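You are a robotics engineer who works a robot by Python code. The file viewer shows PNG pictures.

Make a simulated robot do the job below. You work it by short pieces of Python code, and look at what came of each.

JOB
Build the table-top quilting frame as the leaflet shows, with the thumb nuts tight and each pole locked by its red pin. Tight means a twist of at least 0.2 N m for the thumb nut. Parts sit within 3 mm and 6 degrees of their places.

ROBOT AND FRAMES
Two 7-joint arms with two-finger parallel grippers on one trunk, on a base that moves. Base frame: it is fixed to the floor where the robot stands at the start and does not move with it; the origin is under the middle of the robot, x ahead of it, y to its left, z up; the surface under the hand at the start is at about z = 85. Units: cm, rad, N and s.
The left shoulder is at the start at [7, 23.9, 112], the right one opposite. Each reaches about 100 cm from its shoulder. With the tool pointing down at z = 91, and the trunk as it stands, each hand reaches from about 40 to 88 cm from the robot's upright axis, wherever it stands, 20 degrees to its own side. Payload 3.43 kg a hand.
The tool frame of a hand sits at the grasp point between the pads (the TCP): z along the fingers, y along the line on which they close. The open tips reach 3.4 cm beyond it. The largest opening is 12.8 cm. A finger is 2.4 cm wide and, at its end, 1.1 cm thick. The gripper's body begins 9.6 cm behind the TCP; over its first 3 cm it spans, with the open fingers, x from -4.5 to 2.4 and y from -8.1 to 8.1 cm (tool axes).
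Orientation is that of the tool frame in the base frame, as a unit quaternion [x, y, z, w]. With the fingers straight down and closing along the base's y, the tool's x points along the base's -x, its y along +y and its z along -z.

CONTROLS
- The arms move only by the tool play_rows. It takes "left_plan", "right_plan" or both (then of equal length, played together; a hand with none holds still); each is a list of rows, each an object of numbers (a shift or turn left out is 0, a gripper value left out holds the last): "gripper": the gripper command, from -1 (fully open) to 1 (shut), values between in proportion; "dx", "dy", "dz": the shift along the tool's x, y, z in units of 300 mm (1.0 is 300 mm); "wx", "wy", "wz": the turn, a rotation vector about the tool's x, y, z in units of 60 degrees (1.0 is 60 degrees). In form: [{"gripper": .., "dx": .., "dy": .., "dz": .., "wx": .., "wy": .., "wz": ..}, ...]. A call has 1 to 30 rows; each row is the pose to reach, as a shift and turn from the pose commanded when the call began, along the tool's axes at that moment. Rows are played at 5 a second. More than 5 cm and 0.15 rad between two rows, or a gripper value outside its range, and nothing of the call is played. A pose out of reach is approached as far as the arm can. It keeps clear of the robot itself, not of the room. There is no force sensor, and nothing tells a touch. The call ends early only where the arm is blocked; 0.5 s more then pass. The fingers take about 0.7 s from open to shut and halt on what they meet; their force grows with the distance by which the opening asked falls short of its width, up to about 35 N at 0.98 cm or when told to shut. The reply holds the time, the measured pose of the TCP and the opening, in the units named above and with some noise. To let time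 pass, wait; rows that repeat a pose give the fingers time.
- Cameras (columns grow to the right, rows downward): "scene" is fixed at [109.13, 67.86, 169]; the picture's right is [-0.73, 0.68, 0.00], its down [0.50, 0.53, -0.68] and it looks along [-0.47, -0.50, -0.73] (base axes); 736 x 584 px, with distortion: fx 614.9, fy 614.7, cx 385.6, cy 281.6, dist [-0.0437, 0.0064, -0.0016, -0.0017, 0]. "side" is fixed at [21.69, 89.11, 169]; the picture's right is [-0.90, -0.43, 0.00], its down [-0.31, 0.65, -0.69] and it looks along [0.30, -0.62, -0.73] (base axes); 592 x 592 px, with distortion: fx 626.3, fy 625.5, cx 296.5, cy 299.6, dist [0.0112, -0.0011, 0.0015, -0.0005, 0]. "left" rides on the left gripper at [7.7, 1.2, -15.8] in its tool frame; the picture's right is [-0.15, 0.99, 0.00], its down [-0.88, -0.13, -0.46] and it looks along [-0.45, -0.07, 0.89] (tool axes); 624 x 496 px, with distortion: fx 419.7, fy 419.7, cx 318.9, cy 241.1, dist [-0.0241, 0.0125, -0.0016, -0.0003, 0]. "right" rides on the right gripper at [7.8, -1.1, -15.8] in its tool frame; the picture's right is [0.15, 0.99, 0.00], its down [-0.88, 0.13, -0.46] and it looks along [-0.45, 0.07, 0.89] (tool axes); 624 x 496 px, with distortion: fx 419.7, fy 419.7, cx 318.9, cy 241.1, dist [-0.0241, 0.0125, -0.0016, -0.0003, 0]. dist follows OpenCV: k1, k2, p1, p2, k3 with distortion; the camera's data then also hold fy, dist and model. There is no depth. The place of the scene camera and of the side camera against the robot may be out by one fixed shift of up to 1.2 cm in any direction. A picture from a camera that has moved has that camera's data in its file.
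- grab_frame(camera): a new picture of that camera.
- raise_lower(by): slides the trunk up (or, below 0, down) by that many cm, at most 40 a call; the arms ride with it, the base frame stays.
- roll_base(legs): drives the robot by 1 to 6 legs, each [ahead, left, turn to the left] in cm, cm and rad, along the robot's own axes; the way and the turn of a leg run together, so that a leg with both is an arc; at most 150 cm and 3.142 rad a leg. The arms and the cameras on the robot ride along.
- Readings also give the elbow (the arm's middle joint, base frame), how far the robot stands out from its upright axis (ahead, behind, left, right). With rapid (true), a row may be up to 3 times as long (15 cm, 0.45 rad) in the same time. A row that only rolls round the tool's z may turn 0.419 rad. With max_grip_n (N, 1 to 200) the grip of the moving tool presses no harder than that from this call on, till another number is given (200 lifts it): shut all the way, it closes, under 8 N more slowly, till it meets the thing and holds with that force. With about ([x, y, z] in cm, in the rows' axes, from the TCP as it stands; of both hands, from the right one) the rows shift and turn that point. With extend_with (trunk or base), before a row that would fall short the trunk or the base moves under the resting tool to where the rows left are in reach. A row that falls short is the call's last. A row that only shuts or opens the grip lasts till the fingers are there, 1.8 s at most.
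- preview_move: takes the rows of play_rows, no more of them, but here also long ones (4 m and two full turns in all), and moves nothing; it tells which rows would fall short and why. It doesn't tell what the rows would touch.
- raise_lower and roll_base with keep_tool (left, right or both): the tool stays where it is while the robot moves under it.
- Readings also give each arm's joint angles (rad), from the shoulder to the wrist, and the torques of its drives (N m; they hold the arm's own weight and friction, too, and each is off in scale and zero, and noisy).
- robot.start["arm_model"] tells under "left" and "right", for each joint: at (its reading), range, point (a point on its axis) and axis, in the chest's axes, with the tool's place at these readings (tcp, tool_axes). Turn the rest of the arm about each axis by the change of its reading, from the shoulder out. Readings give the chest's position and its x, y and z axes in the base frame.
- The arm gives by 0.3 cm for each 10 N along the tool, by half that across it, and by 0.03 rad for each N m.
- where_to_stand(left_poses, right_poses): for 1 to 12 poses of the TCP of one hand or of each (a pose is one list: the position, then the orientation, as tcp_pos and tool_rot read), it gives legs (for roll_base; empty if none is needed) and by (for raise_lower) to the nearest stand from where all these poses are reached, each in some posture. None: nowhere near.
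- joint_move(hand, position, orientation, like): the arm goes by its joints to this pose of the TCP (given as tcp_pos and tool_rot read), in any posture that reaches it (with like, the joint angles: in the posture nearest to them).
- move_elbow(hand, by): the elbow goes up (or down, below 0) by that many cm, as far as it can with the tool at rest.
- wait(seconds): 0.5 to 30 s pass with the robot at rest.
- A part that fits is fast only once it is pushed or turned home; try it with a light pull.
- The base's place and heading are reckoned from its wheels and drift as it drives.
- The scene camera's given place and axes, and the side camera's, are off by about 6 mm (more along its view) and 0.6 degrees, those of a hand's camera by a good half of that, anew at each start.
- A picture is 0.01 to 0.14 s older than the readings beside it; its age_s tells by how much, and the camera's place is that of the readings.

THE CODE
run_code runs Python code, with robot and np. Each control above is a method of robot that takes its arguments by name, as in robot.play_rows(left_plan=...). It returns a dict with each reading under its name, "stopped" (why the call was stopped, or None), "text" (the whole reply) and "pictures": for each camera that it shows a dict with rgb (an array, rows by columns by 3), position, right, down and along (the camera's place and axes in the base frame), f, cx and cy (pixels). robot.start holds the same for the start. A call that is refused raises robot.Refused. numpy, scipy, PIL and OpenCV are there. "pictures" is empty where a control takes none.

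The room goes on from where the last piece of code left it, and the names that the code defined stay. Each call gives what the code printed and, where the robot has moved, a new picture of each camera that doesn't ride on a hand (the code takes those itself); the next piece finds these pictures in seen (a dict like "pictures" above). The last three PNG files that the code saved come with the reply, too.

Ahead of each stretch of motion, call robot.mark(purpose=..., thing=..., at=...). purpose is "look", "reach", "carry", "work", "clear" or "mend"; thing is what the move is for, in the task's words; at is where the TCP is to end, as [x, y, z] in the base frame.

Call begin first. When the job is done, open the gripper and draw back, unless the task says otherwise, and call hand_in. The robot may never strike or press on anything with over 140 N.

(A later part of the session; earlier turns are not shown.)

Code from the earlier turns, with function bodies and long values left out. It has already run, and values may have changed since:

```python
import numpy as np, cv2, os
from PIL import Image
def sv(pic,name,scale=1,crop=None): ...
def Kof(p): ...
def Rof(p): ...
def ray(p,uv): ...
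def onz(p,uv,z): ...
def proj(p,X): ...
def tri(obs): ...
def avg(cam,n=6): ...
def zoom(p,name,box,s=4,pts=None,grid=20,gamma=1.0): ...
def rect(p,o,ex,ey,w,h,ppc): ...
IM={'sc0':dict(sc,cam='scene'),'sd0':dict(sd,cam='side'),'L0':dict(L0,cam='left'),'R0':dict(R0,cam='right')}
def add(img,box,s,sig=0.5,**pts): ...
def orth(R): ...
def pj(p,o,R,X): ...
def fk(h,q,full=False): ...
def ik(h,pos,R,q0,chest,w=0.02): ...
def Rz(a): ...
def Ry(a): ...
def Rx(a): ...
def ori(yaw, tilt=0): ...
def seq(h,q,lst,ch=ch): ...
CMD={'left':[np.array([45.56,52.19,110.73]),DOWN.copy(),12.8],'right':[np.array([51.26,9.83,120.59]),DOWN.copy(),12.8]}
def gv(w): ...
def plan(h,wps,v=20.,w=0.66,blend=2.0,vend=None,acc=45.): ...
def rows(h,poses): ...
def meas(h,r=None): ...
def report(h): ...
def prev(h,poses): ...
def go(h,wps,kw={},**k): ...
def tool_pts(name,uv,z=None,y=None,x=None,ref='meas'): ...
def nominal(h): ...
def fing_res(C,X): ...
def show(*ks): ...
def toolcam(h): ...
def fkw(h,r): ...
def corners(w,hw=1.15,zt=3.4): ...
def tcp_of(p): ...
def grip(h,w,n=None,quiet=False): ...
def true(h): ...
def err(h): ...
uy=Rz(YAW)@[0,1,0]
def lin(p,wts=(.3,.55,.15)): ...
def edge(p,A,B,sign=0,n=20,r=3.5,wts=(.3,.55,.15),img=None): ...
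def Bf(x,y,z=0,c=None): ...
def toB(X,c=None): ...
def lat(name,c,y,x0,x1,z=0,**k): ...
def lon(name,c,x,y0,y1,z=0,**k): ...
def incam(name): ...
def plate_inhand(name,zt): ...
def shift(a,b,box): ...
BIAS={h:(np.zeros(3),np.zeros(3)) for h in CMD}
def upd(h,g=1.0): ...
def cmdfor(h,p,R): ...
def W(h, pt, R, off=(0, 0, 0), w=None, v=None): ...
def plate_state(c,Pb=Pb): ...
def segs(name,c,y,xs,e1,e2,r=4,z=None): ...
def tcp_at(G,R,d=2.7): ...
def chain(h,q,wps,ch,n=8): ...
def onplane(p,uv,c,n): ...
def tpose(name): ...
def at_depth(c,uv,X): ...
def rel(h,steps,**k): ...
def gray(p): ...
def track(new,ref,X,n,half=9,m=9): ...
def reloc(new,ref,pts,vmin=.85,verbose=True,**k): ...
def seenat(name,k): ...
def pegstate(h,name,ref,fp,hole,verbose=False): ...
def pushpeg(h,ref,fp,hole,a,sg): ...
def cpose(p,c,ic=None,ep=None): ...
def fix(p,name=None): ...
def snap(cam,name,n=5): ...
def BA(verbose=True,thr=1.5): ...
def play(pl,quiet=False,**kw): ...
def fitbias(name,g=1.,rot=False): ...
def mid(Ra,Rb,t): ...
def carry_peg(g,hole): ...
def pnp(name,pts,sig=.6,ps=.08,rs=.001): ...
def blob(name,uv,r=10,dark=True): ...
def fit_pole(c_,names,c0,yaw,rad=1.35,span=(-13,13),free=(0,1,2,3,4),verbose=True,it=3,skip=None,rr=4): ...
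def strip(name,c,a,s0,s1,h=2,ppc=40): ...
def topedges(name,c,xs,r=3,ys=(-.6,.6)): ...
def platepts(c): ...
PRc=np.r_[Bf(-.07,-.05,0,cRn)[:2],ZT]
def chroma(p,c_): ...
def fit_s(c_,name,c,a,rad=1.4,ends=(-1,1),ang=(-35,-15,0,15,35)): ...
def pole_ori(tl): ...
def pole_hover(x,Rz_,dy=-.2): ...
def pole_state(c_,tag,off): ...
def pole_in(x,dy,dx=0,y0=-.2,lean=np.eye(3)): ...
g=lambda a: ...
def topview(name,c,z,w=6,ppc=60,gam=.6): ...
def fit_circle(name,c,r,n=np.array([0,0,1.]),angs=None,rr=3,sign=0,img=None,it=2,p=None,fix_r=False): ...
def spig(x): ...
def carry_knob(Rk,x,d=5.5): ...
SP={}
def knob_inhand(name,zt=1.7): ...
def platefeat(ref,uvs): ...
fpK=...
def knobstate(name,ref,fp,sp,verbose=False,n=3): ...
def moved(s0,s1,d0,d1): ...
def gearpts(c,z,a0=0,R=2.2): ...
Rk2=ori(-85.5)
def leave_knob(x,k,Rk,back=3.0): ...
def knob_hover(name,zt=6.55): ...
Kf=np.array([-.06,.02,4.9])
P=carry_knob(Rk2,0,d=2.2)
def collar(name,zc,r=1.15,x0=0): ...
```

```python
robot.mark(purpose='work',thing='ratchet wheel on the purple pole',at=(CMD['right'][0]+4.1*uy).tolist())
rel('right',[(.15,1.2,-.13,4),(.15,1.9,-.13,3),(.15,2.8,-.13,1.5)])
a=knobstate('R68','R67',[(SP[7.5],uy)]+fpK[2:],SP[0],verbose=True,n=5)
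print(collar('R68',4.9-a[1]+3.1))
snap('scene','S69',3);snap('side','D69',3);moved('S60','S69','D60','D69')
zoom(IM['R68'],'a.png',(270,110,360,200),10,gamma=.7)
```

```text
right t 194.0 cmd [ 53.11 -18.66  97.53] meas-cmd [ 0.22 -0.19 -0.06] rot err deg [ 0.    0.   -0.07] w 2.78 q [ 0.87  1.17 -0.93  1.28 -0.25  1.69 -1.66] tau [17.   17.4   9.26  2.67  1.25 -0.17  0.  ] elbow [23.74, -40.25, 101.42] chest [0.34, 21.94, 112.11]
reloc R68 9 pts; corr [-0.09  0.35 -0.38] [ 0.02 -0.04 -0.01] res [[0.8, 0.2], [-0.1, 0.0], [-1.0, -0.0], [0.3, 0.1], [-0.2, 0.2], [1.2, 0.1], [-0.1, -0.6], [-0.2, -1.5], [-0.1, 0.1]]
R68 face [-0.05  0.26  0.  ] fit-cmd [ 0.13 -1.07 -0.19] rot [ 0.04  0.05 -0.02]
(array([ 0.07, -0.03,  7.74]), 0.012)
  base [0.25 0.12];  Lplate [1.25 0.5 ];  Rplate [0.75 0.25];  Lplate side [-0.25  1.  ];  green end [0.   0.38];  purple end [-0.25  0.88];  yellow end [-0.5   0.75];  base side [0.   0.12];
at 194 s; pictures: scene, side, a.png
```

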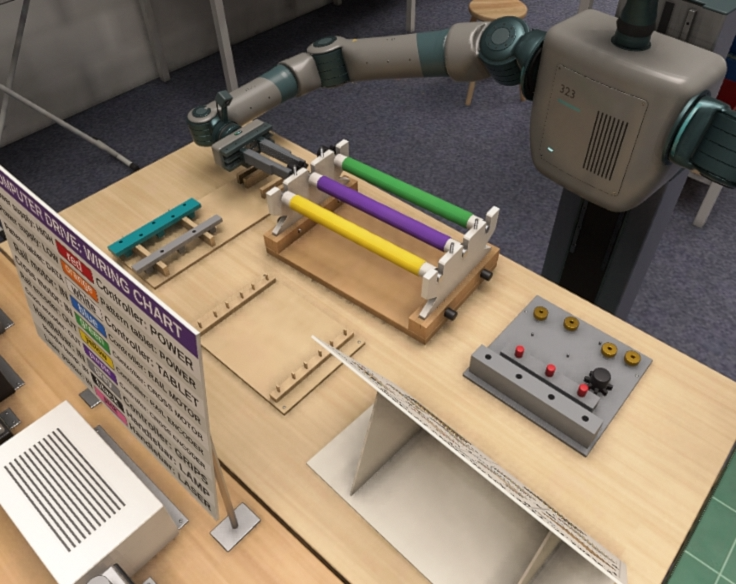

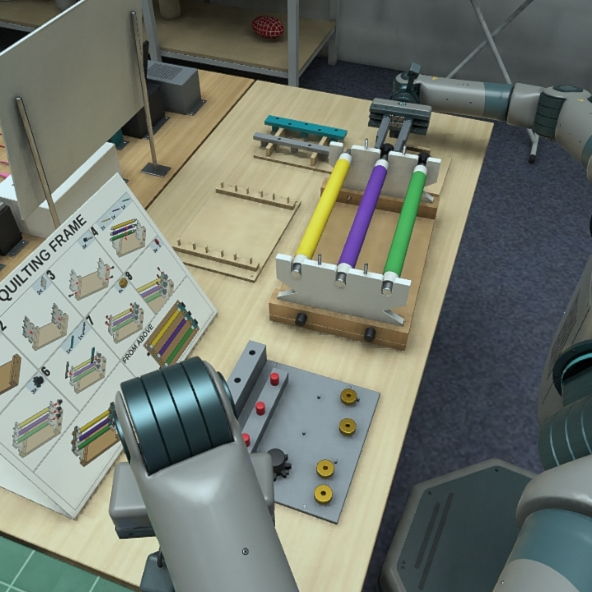

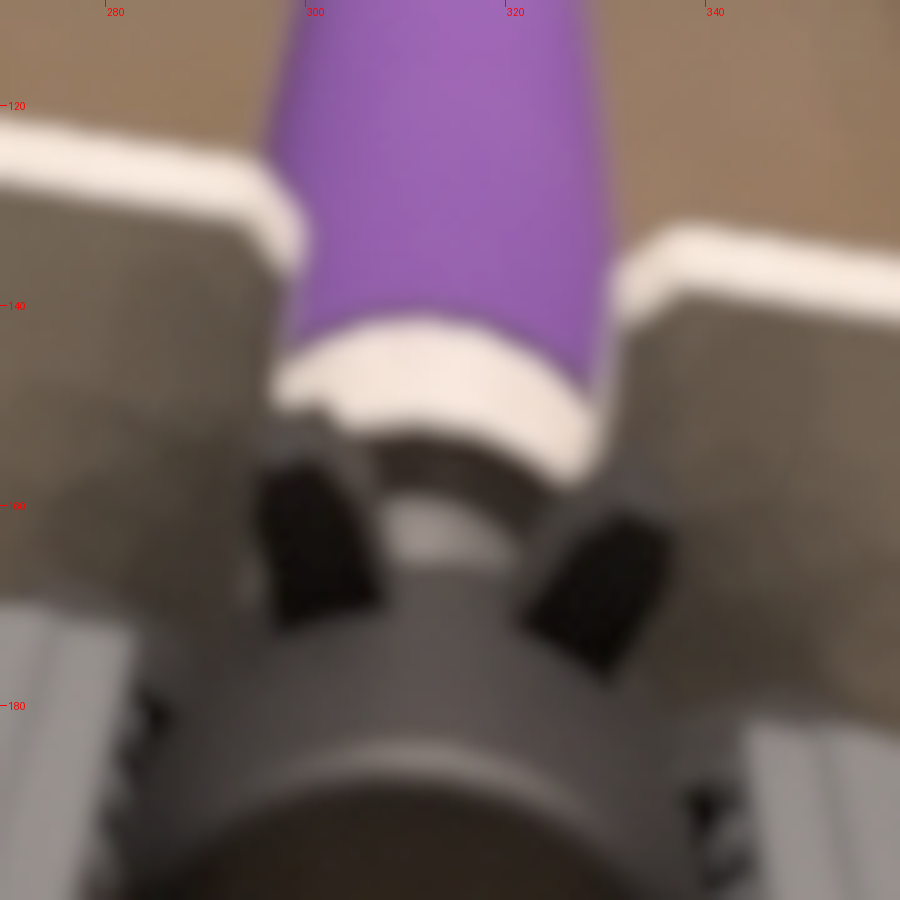

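```python
def side_by_side(names,box,s,file,gamma=.6):
    ims=[]
    for n in names:
        zoom(IM[n],'t.png',box,s,gamma=gamma,grid=10);ims.append(np.array(Image.open('t.png')))
    Image.fromarray(np.concatenate(ims,1)).save(file)
side_by_side(['R57','R68'],(288,135,342,192),12,'a.png')
for n in ['R57','R58','R59','R60','R62','R63','R64','R68']:
    t=tpose(n);K=Kf if n=='R68' else np.array([.06,.02,4.87]);a=toB(t[0]+t[1]@K,SP[0 if n=='R68' else -7.5])
    p=incam(n)
    c,rr,e=fit_circle(n,(0.1,0,4.87-a[1]+3.1+1.5),1.15,angs=np.arange(-30,31,3.),p=p,sign=-1,rr=3.5,it=3,fix_r=True)
    print(n,a,c,e)
print(shift('R57','R68',(293,150,307,172)),shift('R57','R68',(321,155,338,177)),shift('R57','R68',(282,215,338,245)))
```

```text
R57 [-0.04  0.52  0.03] [0.36 0.02 8.95] 0.005
R58 [-0.06  1.54  0.05] [0.35 0.04 7.93] 0.004
R59 [-0.01  1.8   0.06] [ 0.35 -0.02  7.67] 0.004
R60 [-0.02  1.85  0.04] [0.38 0.   7.62] 0.005
R62 [0.05 1.83 0.06] [ 0.35 -0.01  7.64] 0.005
R63 [0.03 1.95 0.04] [ 0.38 -0.01  7.52] 0.005
R64 [-0.04  1.55  0.08] [0.28 0.01 7.92] 0.006
R68 [-0.05  0.26  0.  ] [ 0.28 -0.05  9.21] 0.002
(array([-0.12,  1.38]), 0.963) (array([0.38, 1.88]), 0.978) (array([-0.25,  1.88]), 0.958)
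at 194 s; pictures: t.png, a.png
```

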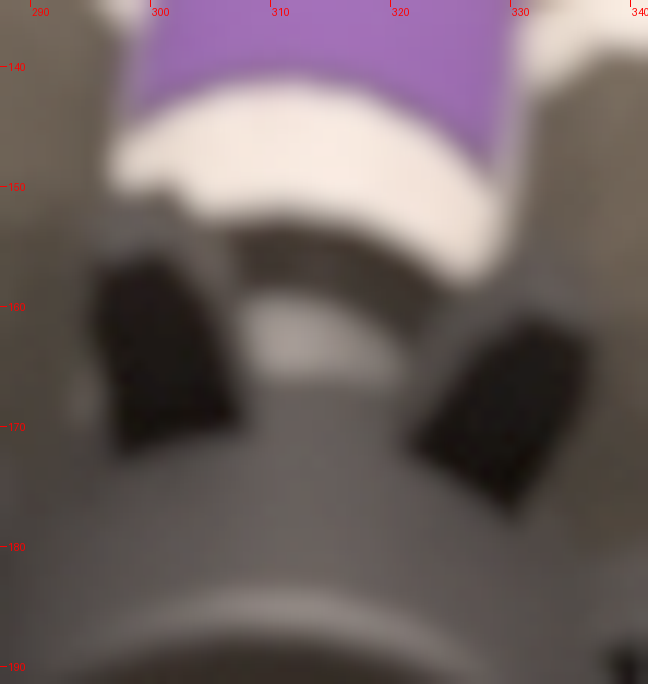

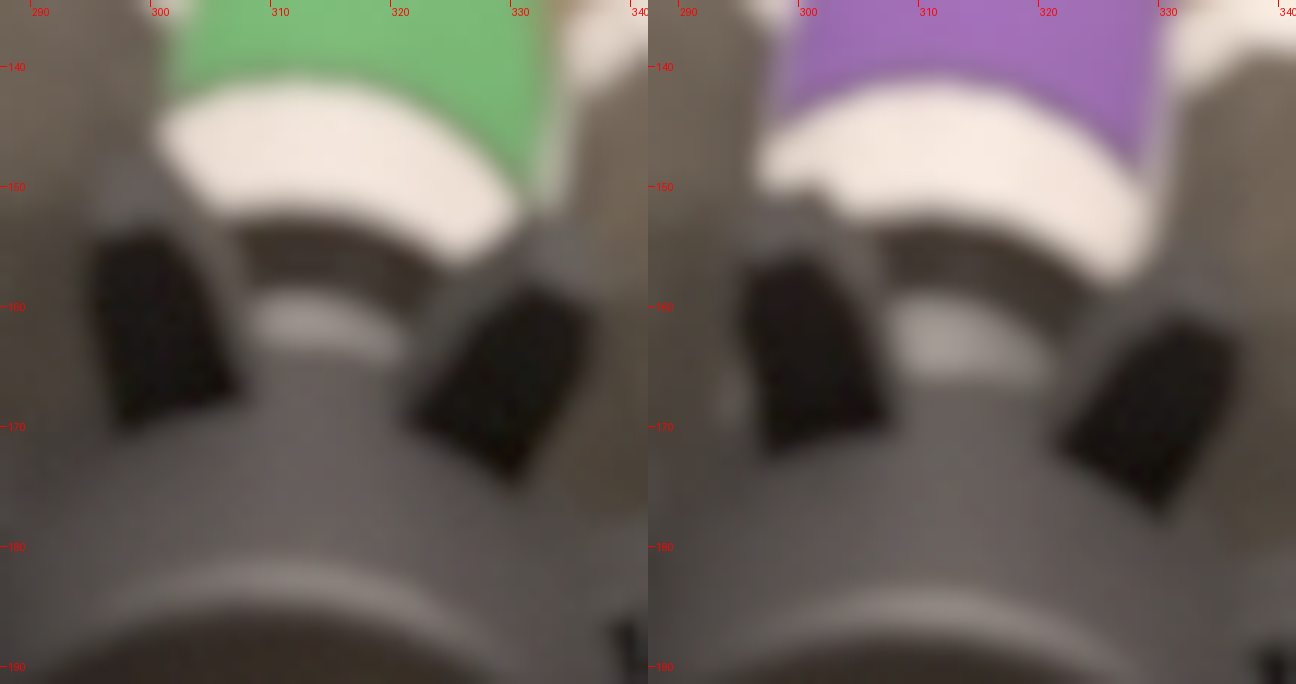

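```python
rel('right',[(-.06,.5,.04,1.2)])
fp2=[(SP[7.5],uy)]+fpK[2:]
def ringfit(n,y):
    c,rr,e=fit_circle(n,(0.2,0,4.87-y+3.1+1.5),1.15,angs=np.arange(-30,31,3.),p=incam(n),sign=-1,rr=3.5,it=3,fix_r=True);return c
a=knobstate('R69','R68',fp2,SP[0],verbose=True,n=5)
print(ringfit('R69',a[1]))
snap('scene','S70',3);snap('side','D70',3);moved('S60','S70','D60','D70')
side_by_side(['R68','R69'],(288,135,342,192),12,'a.png')
```

```text
right t 195.2 cmd [ 52.97 -18.18  97.57] meas-cmd [ 0.29 -0.25 -0.12] rot err deg [-0.01  0.11 -0.07] w 2.78 q [ 0.87  1.17 -0.93  1.3  -0.25  1.68 -1.66] tau [18.03 16.92  9.34  2.12  1.18 -0.14  0.01] elbow [23.21, -40.37, 101.26] chest [0.34, 21.96, 112.11]
reloc R69 9 pts; corr [-0.15  0.12 -0.15] [-0.07  0.01  0.01] res [[-0.0, -0.1], [0.1, -0.0], [-0.0, -0.1], [-0.1, 0.0], [1.2, -0.1], [-0.9, -0.4], [-0.3, 0.5], [0.3, 1.1], [-0.0, 0.1]]
R69 face [-0.09  0.93  0.02] fit-cmd [ 0.14 -0.9  -0.2 ] rot [-0.05  0.01 -0.17]
[0.27 0.01 8.54]
  base [0.12 0.  ];  Lplate [0.38 0.12];  Rplate [0.12 0.12];  Lplate side [0.   0.25];  green end [ 0.12 -0.25];  purple end [-0.12  0.25];  yellow end [0.   0.12];  base side [0. 0.];
at 195 s; pictures: scene, side, t.png, a.png
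```

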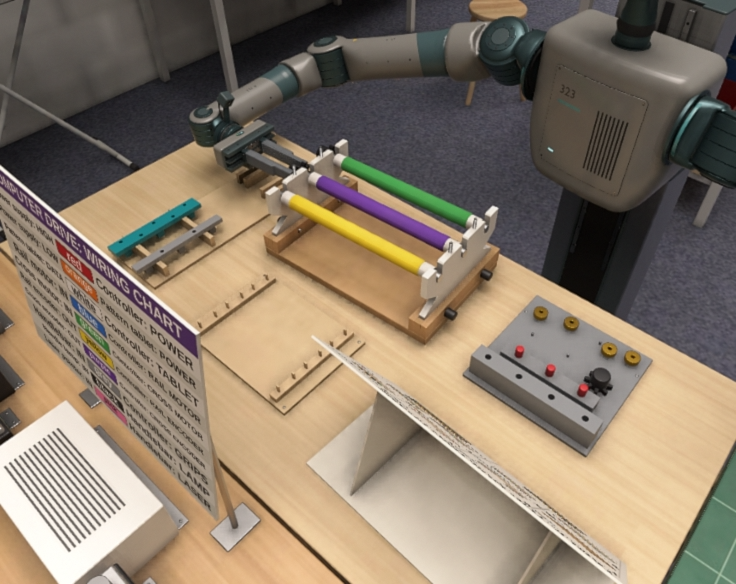

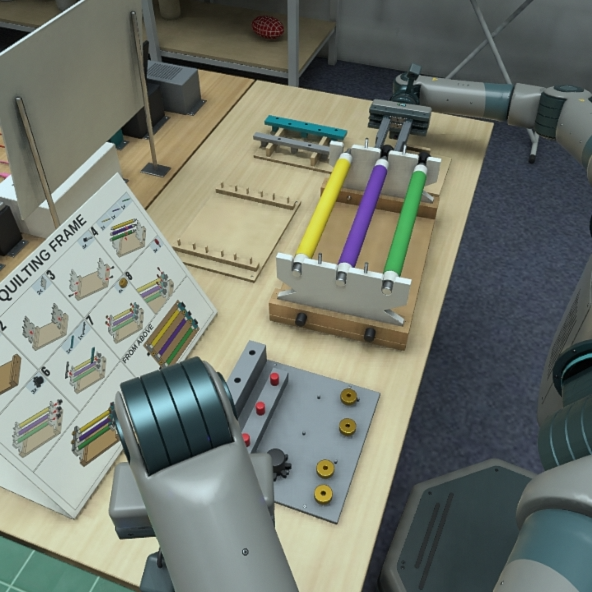

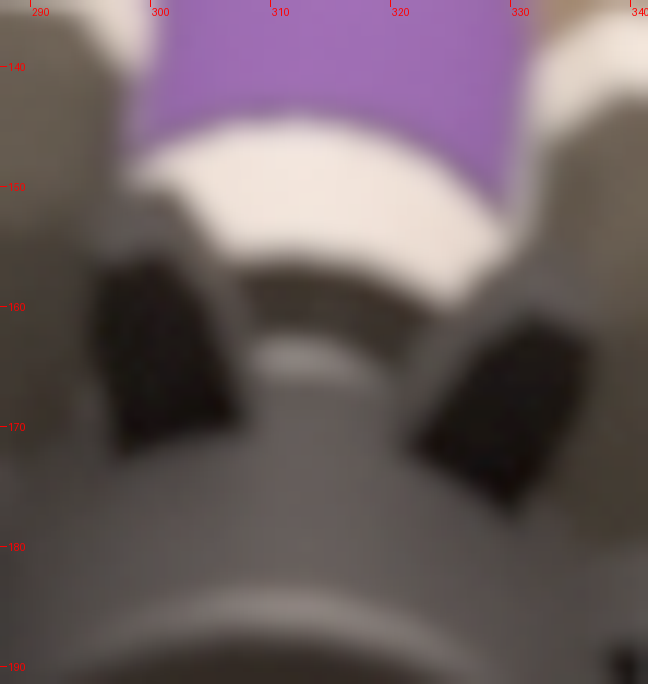

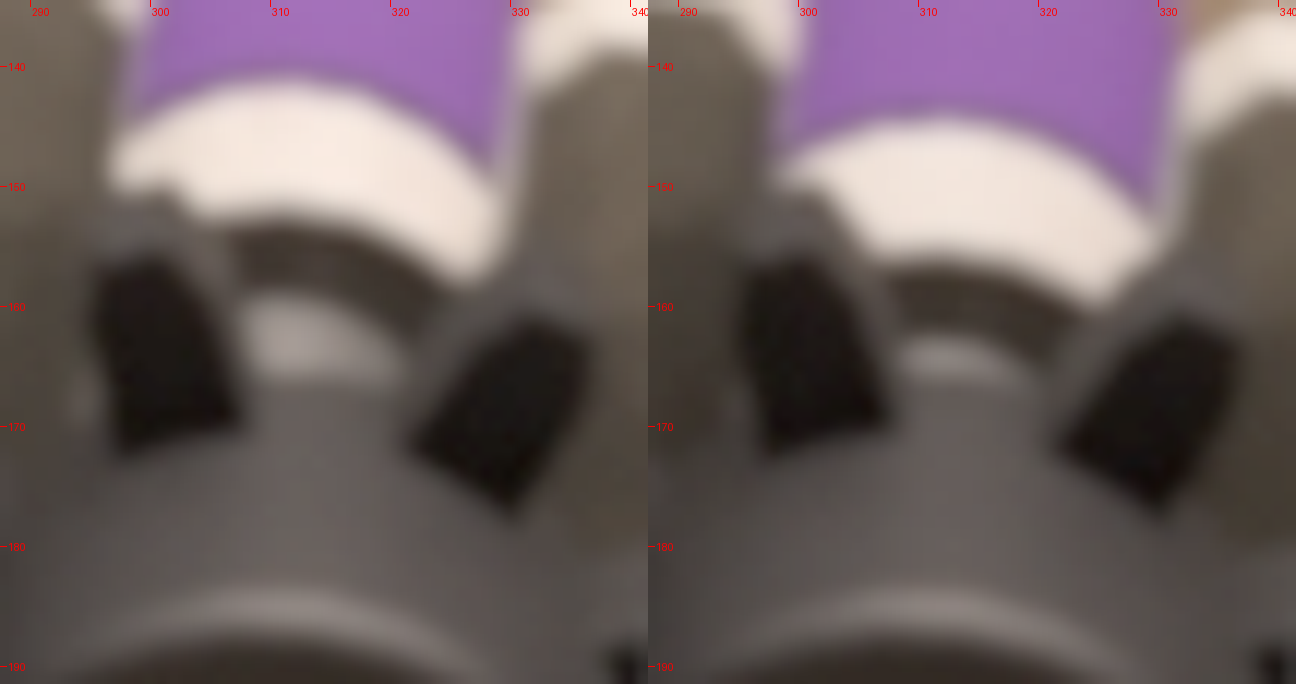

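```python
rel('right',[(0,.8,0,2.5),(0,1.66,0,1.3)])
a=knobstate('R70','R69',fp2,SP[0],verbose=False,n=3)
print(ringfit('R70',a[1]))
snap('scene','S71',3);snap('side','D71',3);moved('S60','S71','D60','D71')
side_by_side(['R63','R70'],(288,135,342,192),12,'a.png')
```

```text
right t 196.5 cmd [ 52.7  -16.54  97.57] meas-cmd [ 0.36 -0.82 -0.07] rot err deg [-0.01  0.11 -0.07] w 2.78 q [ 0.86  1.18 -0.92  1.34 -0.25  1.64 -1.65] tau [16.63 12.81  8.54  6.61  1.12 -0.19  0.01] elbow [23.13, -40.14, 101.43] chest [0.38, 21.79, 112.09]
R70 face [-0.07  1.84  0.03] fit-cmd [ 0.17 -1.65 -0.2 ] rot [ 0.09  0.04 -0.14]
[ 0.25 -0.01  7.63]
  base [0.25 0.12];  Lplate [1.75 0.75];  Rplate [1.  0.5];  Lplate side [-0.5   1.25];  green end [-0.12  0.88];  purple end [-0.38  1.25];  yellow end [-0.5  1. ];  base side [0.   0.12];
at 197 s; pictures: scene, side, t.png, a.png
```

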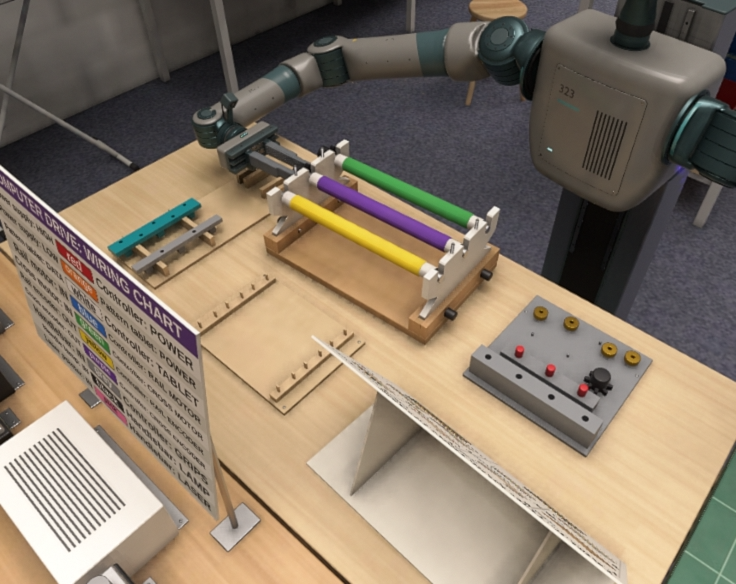

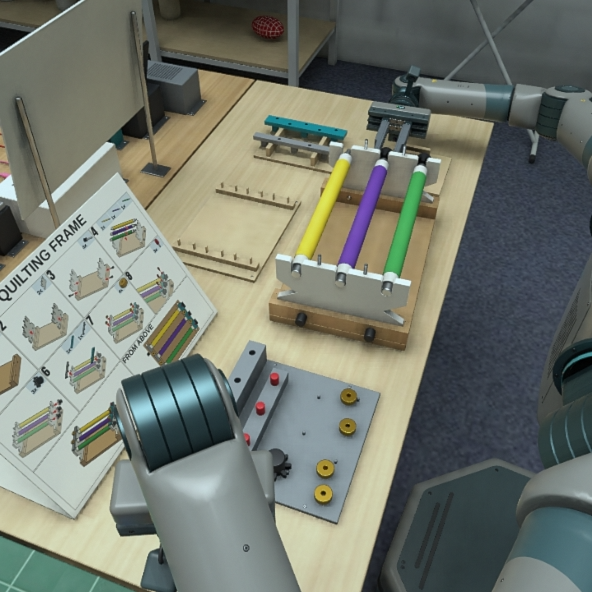

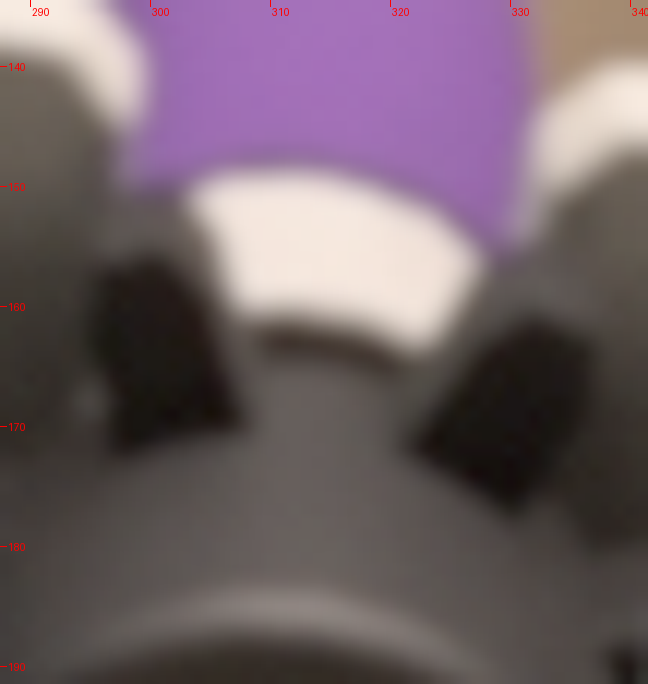

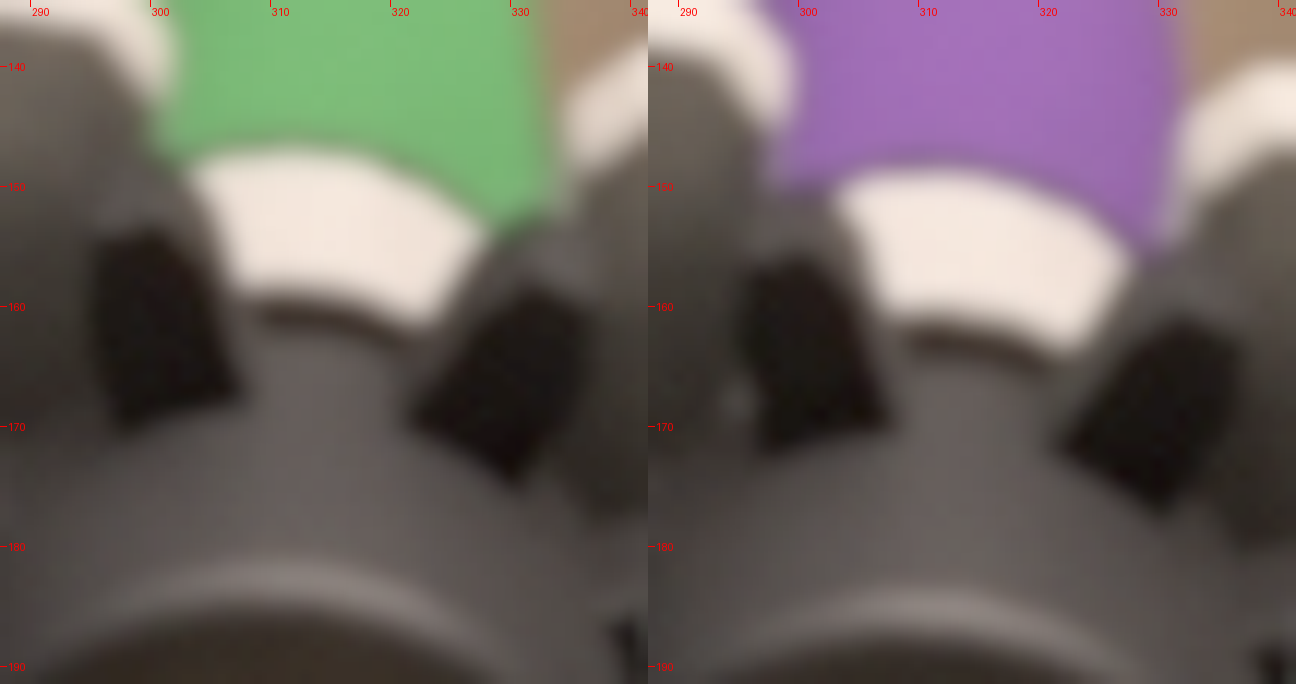

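```python
rel('right',[(0,-1.4,0,2.2)])
a=knobstate('R71','R70',fp2,SP[0],verbose=False,n=3)
snap('scene','S72',3);snap('side','D72',3);moved('S60','S72','D60','D72')
print('knob',shift('R70','R71',(285,177,335,240)),'collar',shift('R70','R71',(303,146,325,162)))
import os
if os.path.exists('t.png'):os.remove('t.png')
```

```text
right t 197.7 cmd [ 52.93 -17.92  97.57] meas-cmd [ 0.39  0.02 -0.04] rot err deg [0.   0.   0.04] w 2.78 q [ 0.86  1.17 -0.92  1.31 -0.25  1.67 -1.66] tau [16.93 19.72  9.25 -0.38  0.72 -0.3   0.  ] elbow [23.42, -40.11, 101.12] chest [0.23, 21.99, 111.97]
R71 face [-0.06  1.68  0.04] fit-cmd [ 0.19 -0.41 -0.19] rot [0.04 0.02 0.14]
  base [0. 0.];  Lplate [-0.12 -0.12];  Rplate [-0.38  0.  ];  Lplate side [ 0.25 -0.25];  green end [ 0.25 -0.62];  purple end [ 0.5  -0.88];  yellow end [ 0.12 -0.25];  base side [0. 0.];
knob (array([ 0.  , -0.12]), 0.994) collar (array([0.  , 0.12]), 0.999)
at 198 s; pictures: scene, side
```

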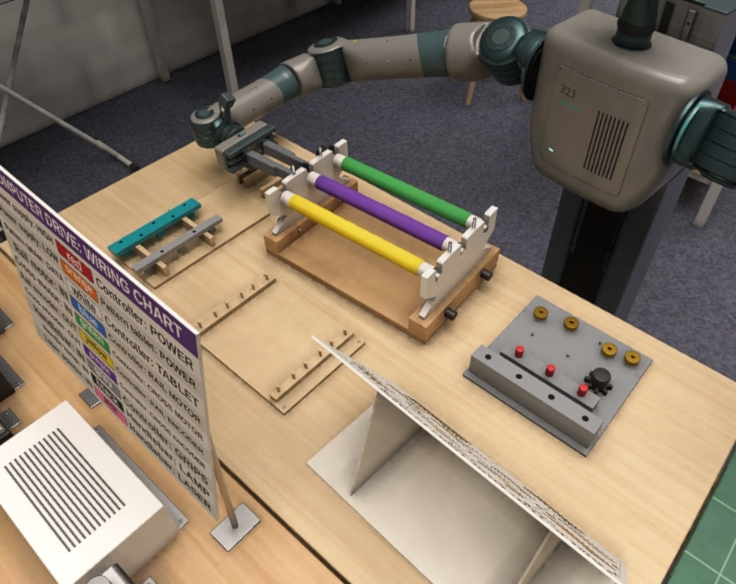

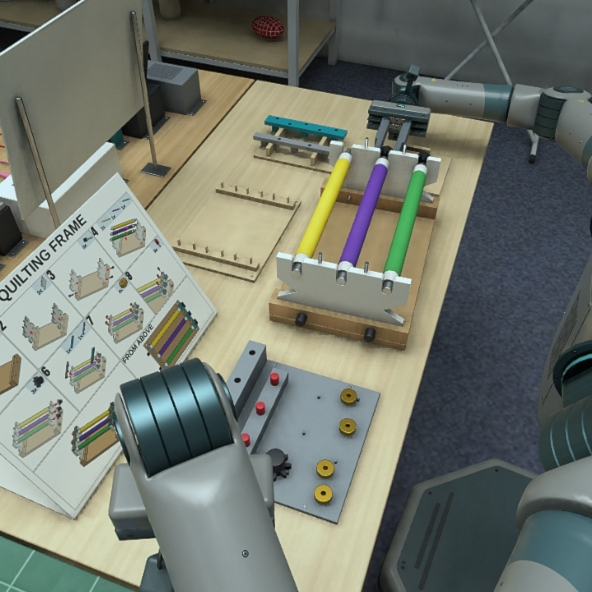

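```python
k3=np.array([44.24,50.36,88.52]);Rk3=ori(-90.5)
robot.mark(purpose='clear',thing='ratchet wheel on the purple pole',at=(CMD['right'][0]-3*uy).tolist())
rel('right',[(0,.45,0,2)],kw=dict(quiet=True))
grip('right',4.2)
BIAS['right']=(np.array([.3,-.45,.08]),np.zeros(3))
robot.mark(purpose='reach',thing='third ratchet wheel',at=(k3+[0,0,1.55]).tolist())
P=plan('right',leave_knob(0,k3,Rk3),blend=1.4)
play({'right':P})
snap('right','R72',5)
c0,ph=knob_hover('R72')
p=incam('R72')
an=np.radians(np.arange(0,360,30));P=np.c_[c0[0]+1.42*np.cos(an),c0[1]+1.42*np.sin(an),np.full(12,6.55)]
an=np.radians(np.arange(-67.5,90,45));P=np.r_[P,np.c_[c0[0]+2.2*np.cos(an),c0[1]+2.2*np.sin(an),np.full(4,6.55+2.3)]]
zoom(IM['R72'],'a.png',(260,115,360,210),10,gamma=.7,pts=proj(p,P))
zoom(IM['R72'],'b.png',(0,0,624,496),2,gamma=.7)
```

```text
right t 199.0 cmd [ 52.86 -17.48  97.57] meas-cmd [ 0.45 -0.13 -0.03] rot err deg [0.04 0.18 0.33] w 4.17 q [ 0.86  1.17 -0.92  1.31 -0.25  1.66 -1.65] tau [17.5  18.05  9.37  2.75  1.32 -0.1  -0.05] elbow [23.58, -40.34, 101.14] chest [0.33, 21.95, 112.03]
right t 206.2 cmd [43.94 50.81 94.99] meas-cmd [ 0.28 -0.42  0.  ] rot err deg [ 0.08 -0.08  0.01] w 3.78 q [ 1.75 -0.36 -1.57  1.35 -1.39  1.54  0.15] tau [22.99  4.82  9.5  -1.9  -0.02 -0.15 -0.04] elbow [45.56, 16.32, 119.24] chest [0.36, 22.3, 111.95]
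R72 centre [ 0.12 -0.23  6.55] r 1.418 err 0.006 gap phase -1.4319247953535539
at 206 s; pictures: scene, side, a.png, b.png
```

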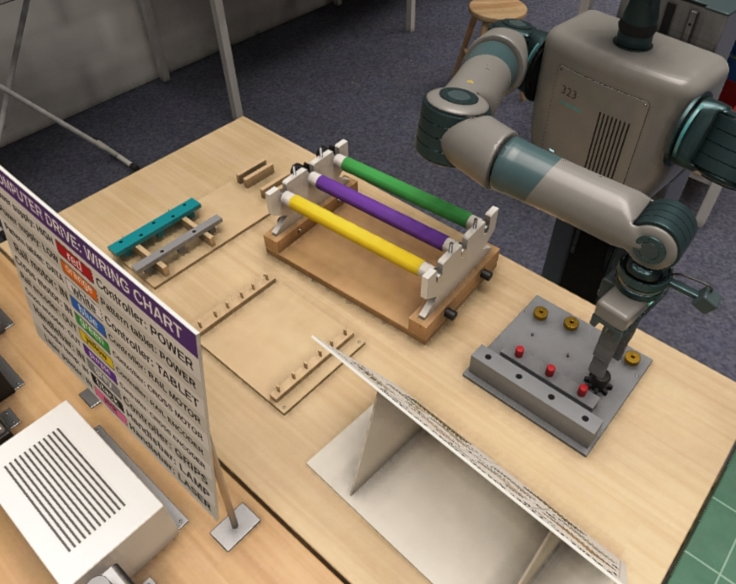

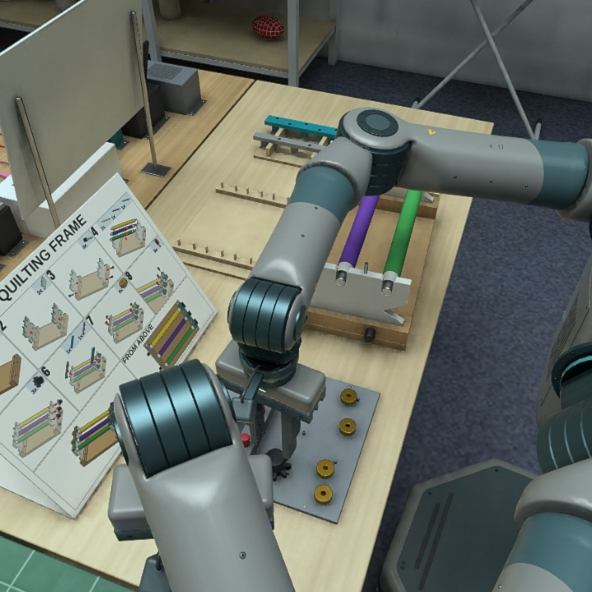

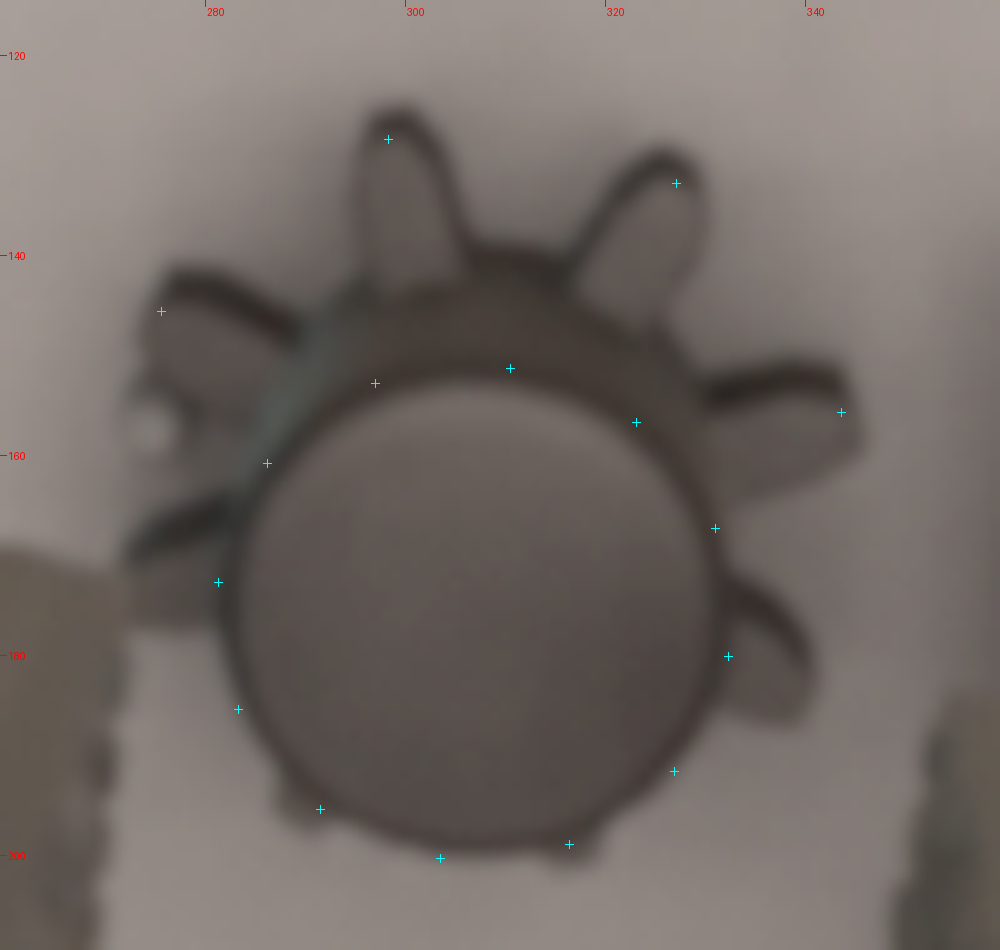

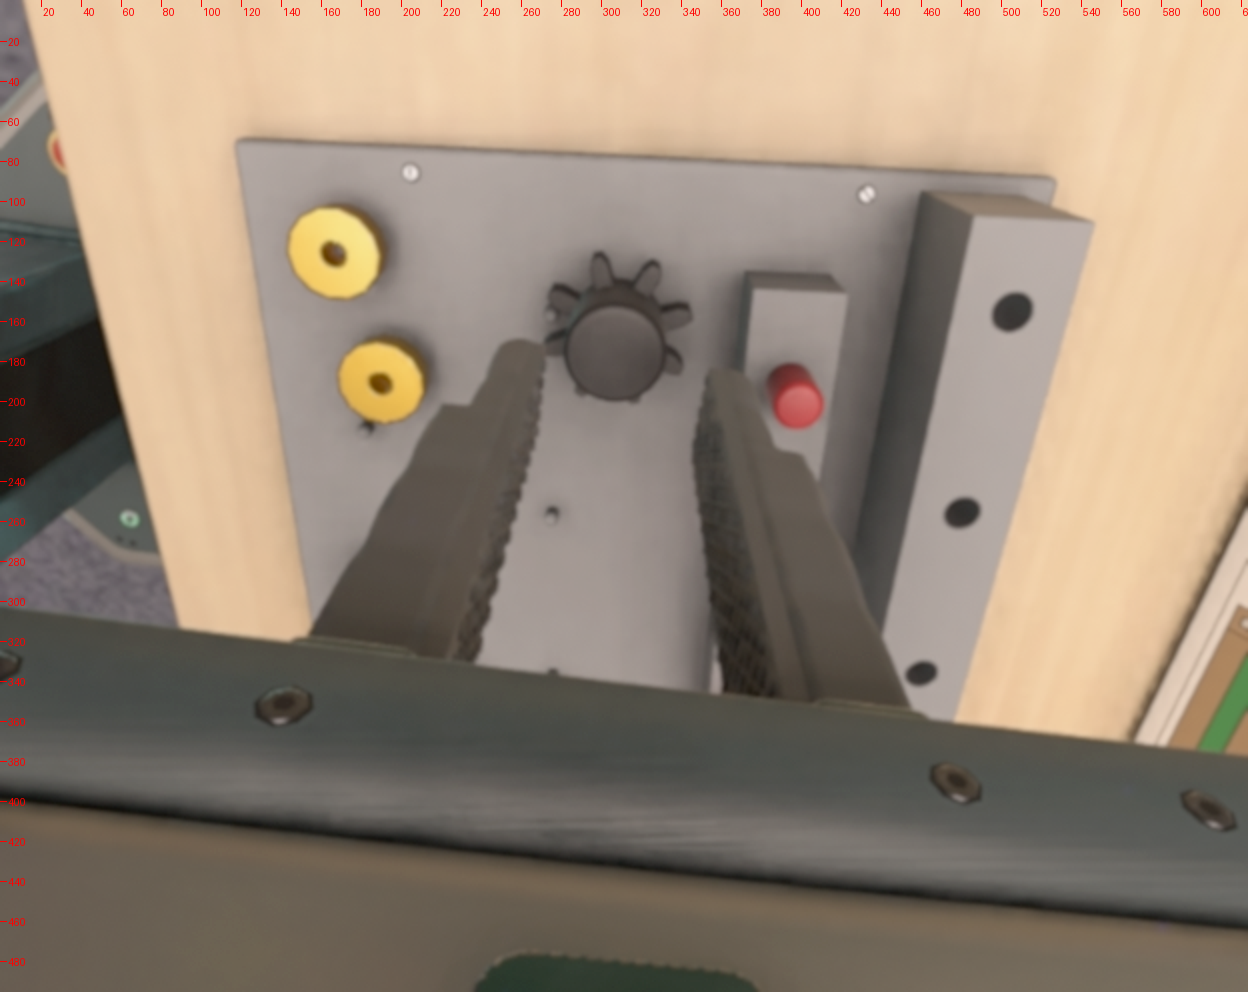

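```python
p0,R0,_=CMD['right']
go('right',[(p0+R0@np.array([.0,-.22,2.5]),None,None,8),(p0+R0@np.array([.0,-.22,4.92]),None,None,5)],blend=.5,kw=dict(quiet=True))
grip('right',0)
snap('right','R73',5)
c1,xf=knob_inhand('R73')
print(shift('R66','R73',(293,148,340,180)),shift('R66','R73',(282,215,338,245)))
zoom(IM['R73'],'a.png',(240,120,400,260),6,gamma=.6)
BIAS['right']=(np.array([.25,-.8,-.2]),np.zeros(3))
P=carry_knob(Rk3,7.5,d=2.0)
print(np.array([p[0] for p in P]).round(1)[-8:])
print(robot.preview_move(right_plan=rows('right',P[:30]))['text'][:600],len(P))
```

```text
right t 208.1 cmd [43.72 50.81 90.07] meas-cmd [ 0.21 -0.29  0.07] rot err deg [-0.08 -0.08  0.18] w 2.81 q [ 1.69 -0.36 -1.64  1.37 -1.45  1.49  0.16] tau [22.5   2.49  8.21 -1.65 -0.17 -0.31 -0.01] elbow [45.5, 16.37, 116.5] chest [0.33, 22.27, 111.96]
R73 near rim [0.05 0.01 1.7 ] 1.402 0.005 | fixed r [0.08 0.01 1.7 ] | far rim x [-0.04 -0.03 -0.03 -0.04]
(array([ 0.  , -1.88]), 0.993) (array([ 0.12, -1.62]), 0.994)
[[ 59.1 -12.4 108.7]
 [ 60.1 -16.2 108.3]
 [ 60.6 -18.3 106.7]
 [ 60.8 -19.1 104. ]
 [ 60.9 -19.8 101.5]
 [ 61.  -20.2  99.7]
 [ 61.  -20.1  98.4]
 [ 61.  -20.   97.7]]
every row is in reach 30
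at 208 s; pictures: scene, side, a.png
```

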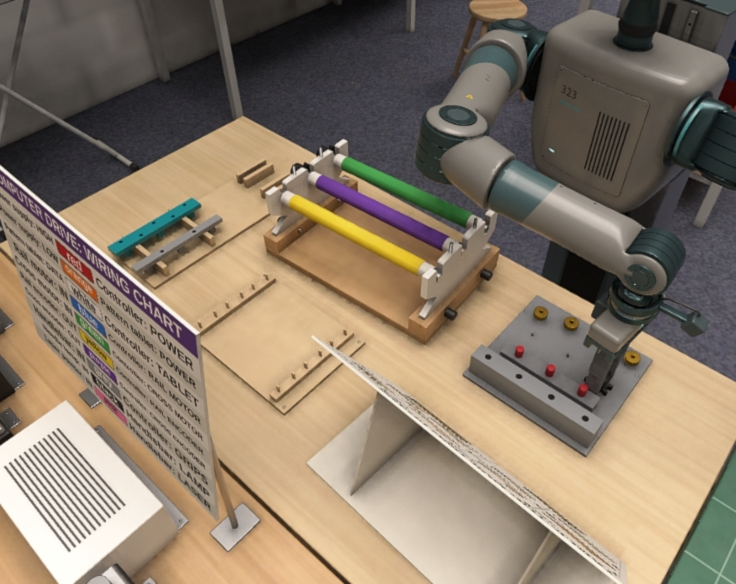

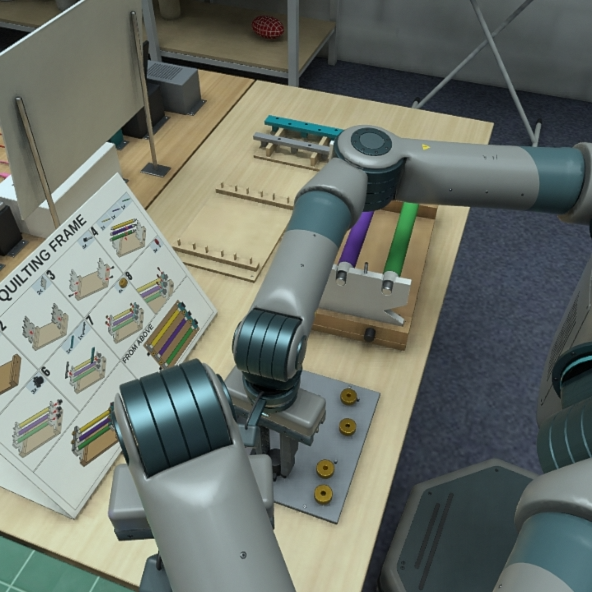

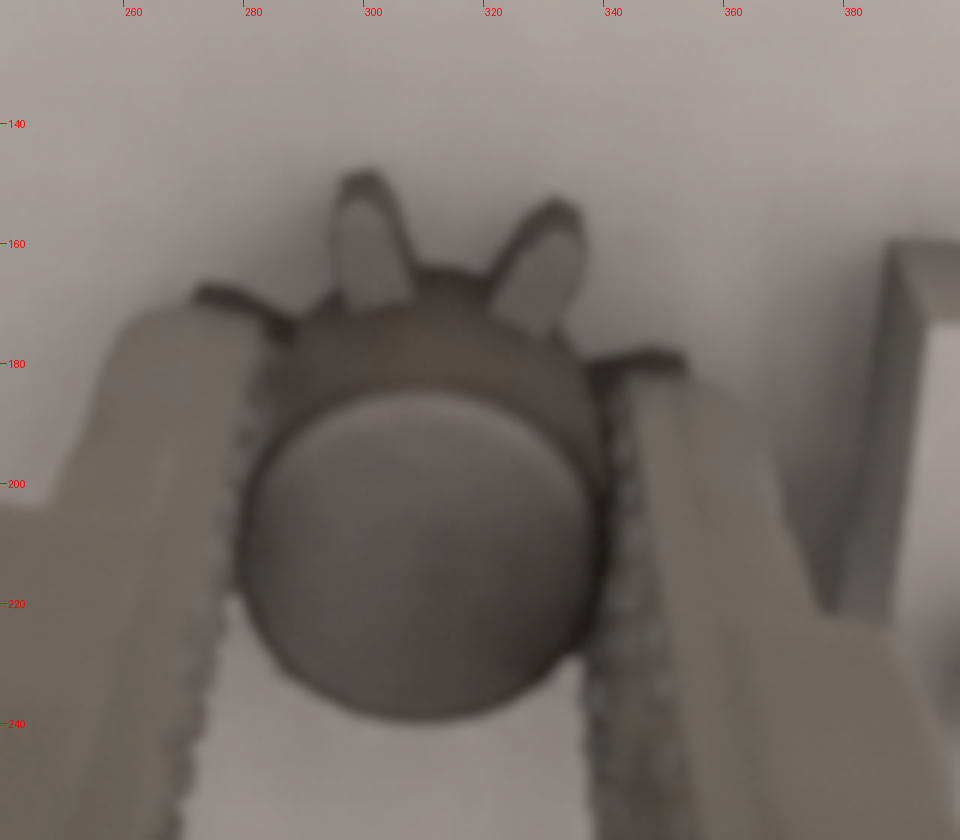

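```python
Kf=np.array([.05,.02,4.85])
BIAS['right']=(np.array([.25,-.8,-.09]),np.zeros(3))
P=carry_knob(Rk3,7.5,d=1.6)
robot.mark(purpose='carry',thing='third ratchet wheel',at=(P[-1][0]+3.4*uy).tolist())
play({'right':P})
fp3=fpK[4:]+[(Bf(-3.75,0,1,PRc),uy),(Bf(3.75,0,1,PRc),uy)]
a=knobstate('R74','R67',fp3,SP[7.5],verbose=True,n=5)
print(ringfit('R74',a[1]),collar('R74',4.87-a[1]+3.1))
print('R67',ringfit('R67',-2.32),'R56',ringfit('R56',-.49))
zoom(IM['R74'],'a.png',(0,0,624,496),2,gamma=.7)
```

```text
right t 215.3 cmd [ 60.92 -19.51  97.44] meas-cmd [ 0.35 -0.29 -0.04] rot err deg [-0.01  0.11 -0.07] w 2.81 q [ 1.07  0.95 -0.98  0.88 -0.34  1.88 -1.63] tau [22.47 13.34  7.86  3.27  1.44 -0.12 -0.02] elbow [32.19, -35.15, 100.27] chest [0.44, 22.02, 111.85]
reloc R74 4 pts; corr [-0.25  0.35 -0.46] [-0.03 -0.06  0.02] res [[-1.1, 0.0], [0.2, 0.5], [-0.4, -0.3], [2.3, 0.0]]
R74 face [-0.03 -2.08  0.09] fit-cmd [-0.04 -1.26 -0.14] rot [ 0.03 -0.   -0.09]
[ 0.25 -0.17 11.55] (array([ 0.09, -0.14, 10.05]), 0.006)
R67 [ 0.14  0.11 11.79] R56 [ 0.41 -0.16  9.96]
at 215 s; pictures: scene, side, a.png
```

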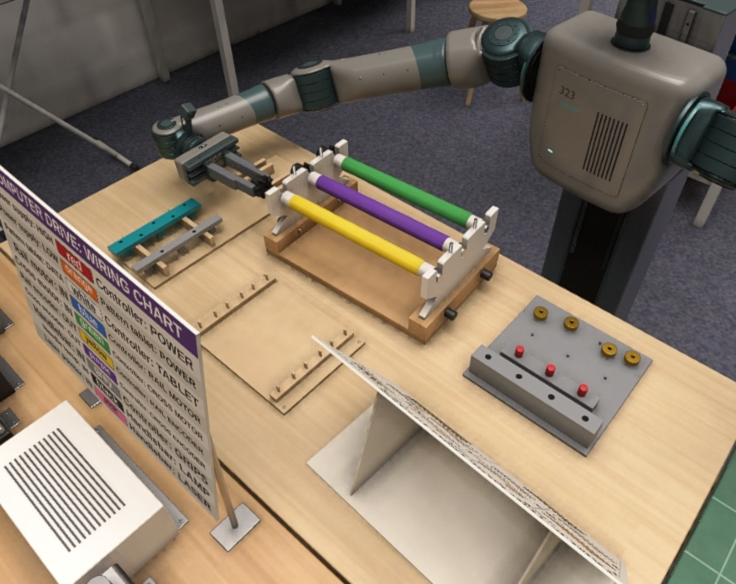

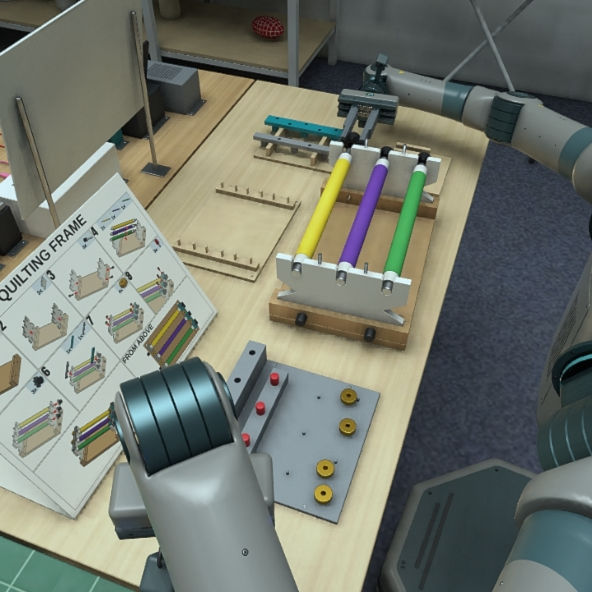

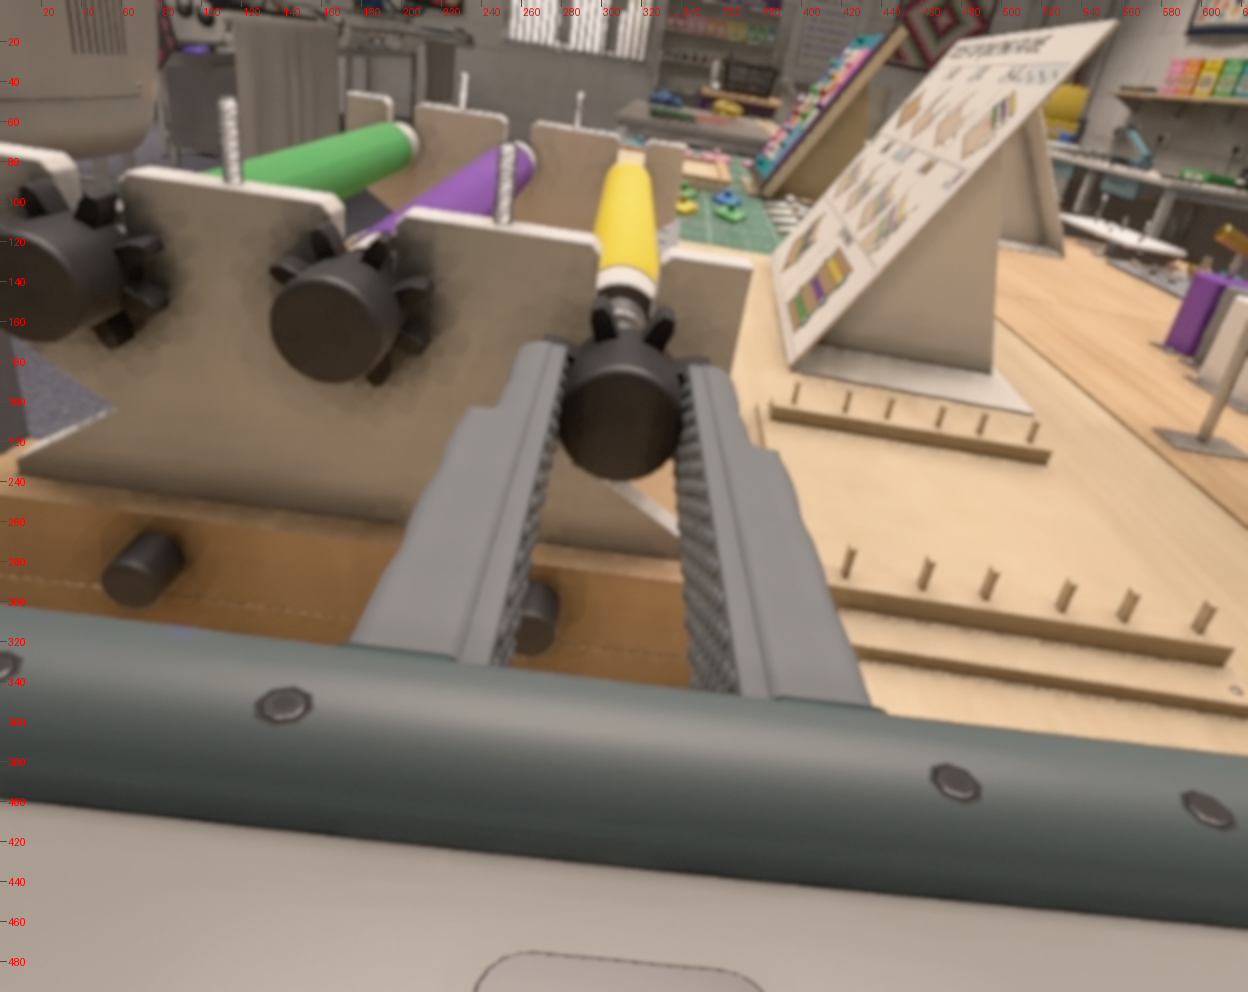

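```python
robot.mark(purpose='work',thing='ratchet wheel on the yellow pole',at=(CMD['right'][0]+3.9*uy).tolist())
rel('right',[(-.17,1.0,-.07,4),(-.17,1.7,-.07,3),(-.17,2.6,-.07,1.5)])
fp3=[(Bf(x,-.6,0,PRc),uy) for x in (-6.5,-1,1,6.5,8.5,11)]+[(Bf(-3.75,0,1,PRc),uy),(Bf(3.75,0,1,PRc),uy),(Bf(3.75,0,0,PRc),uy),(Bf(3.75,0,2,PRc),uy),(Bf(-7.5,-1.5,-12,PRc),uy),(Bf(-11,-.6,-9.7,PRc),uy)]
a=knobstate('R75','R74',fp3,SP[7.5],verbose=True,n=5)
print(ringfit('R75',a[1]))
snap('scene','S73',3);snap('side','D73',3);moved('S60','S73','D60','D73')
side_by_side(['R57','R75'],(288,135,342,192),12,'a.png');os.remove('t.png')
```

```text
right t 216.9 cmd [ 60.33 -16.97  97.37] meas-cmd [ 0.24 -0.21  0.01] rot err deg [-0.01  0.11 -0.07] w 2.81 q [ 1.02  0.98 -0.96  1.02 -0.33  1.77 -1.61] tau [21.11 13.76  7.59  3.51  0.89 -0.02  0.  ] elbow [30.55, -35.74, 99.7] chest [0.43, 22.04, 111.85]
reloc R75 4 pts; corr [-0.24  0.18 -0.23] [-0.01 -0.03 -0.03] res [[0.5, 0.4], [0.3, -0.3], [-1.0, 1.5], [-0.5, -0.6]]
R75 face [-0.22  1.02  0.  ] fit-cmd [-0.05 -0.76 -0.15] rot [-0.02  0.04 -0.07]
[ 0.36 -0.02  8.45]
  base [0.12 0.  ];  Lplate [0.88 0.25];  Rplate [0.   0.25];  Lplate side [-0.12  0.5 ];  green end [0.12 0.  ];  purple end [ 0.   -0.25];  yellow end [-0.25  0.62];  base side [0. 0.];
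at 217 s; pictures: scene, side, a.png
```

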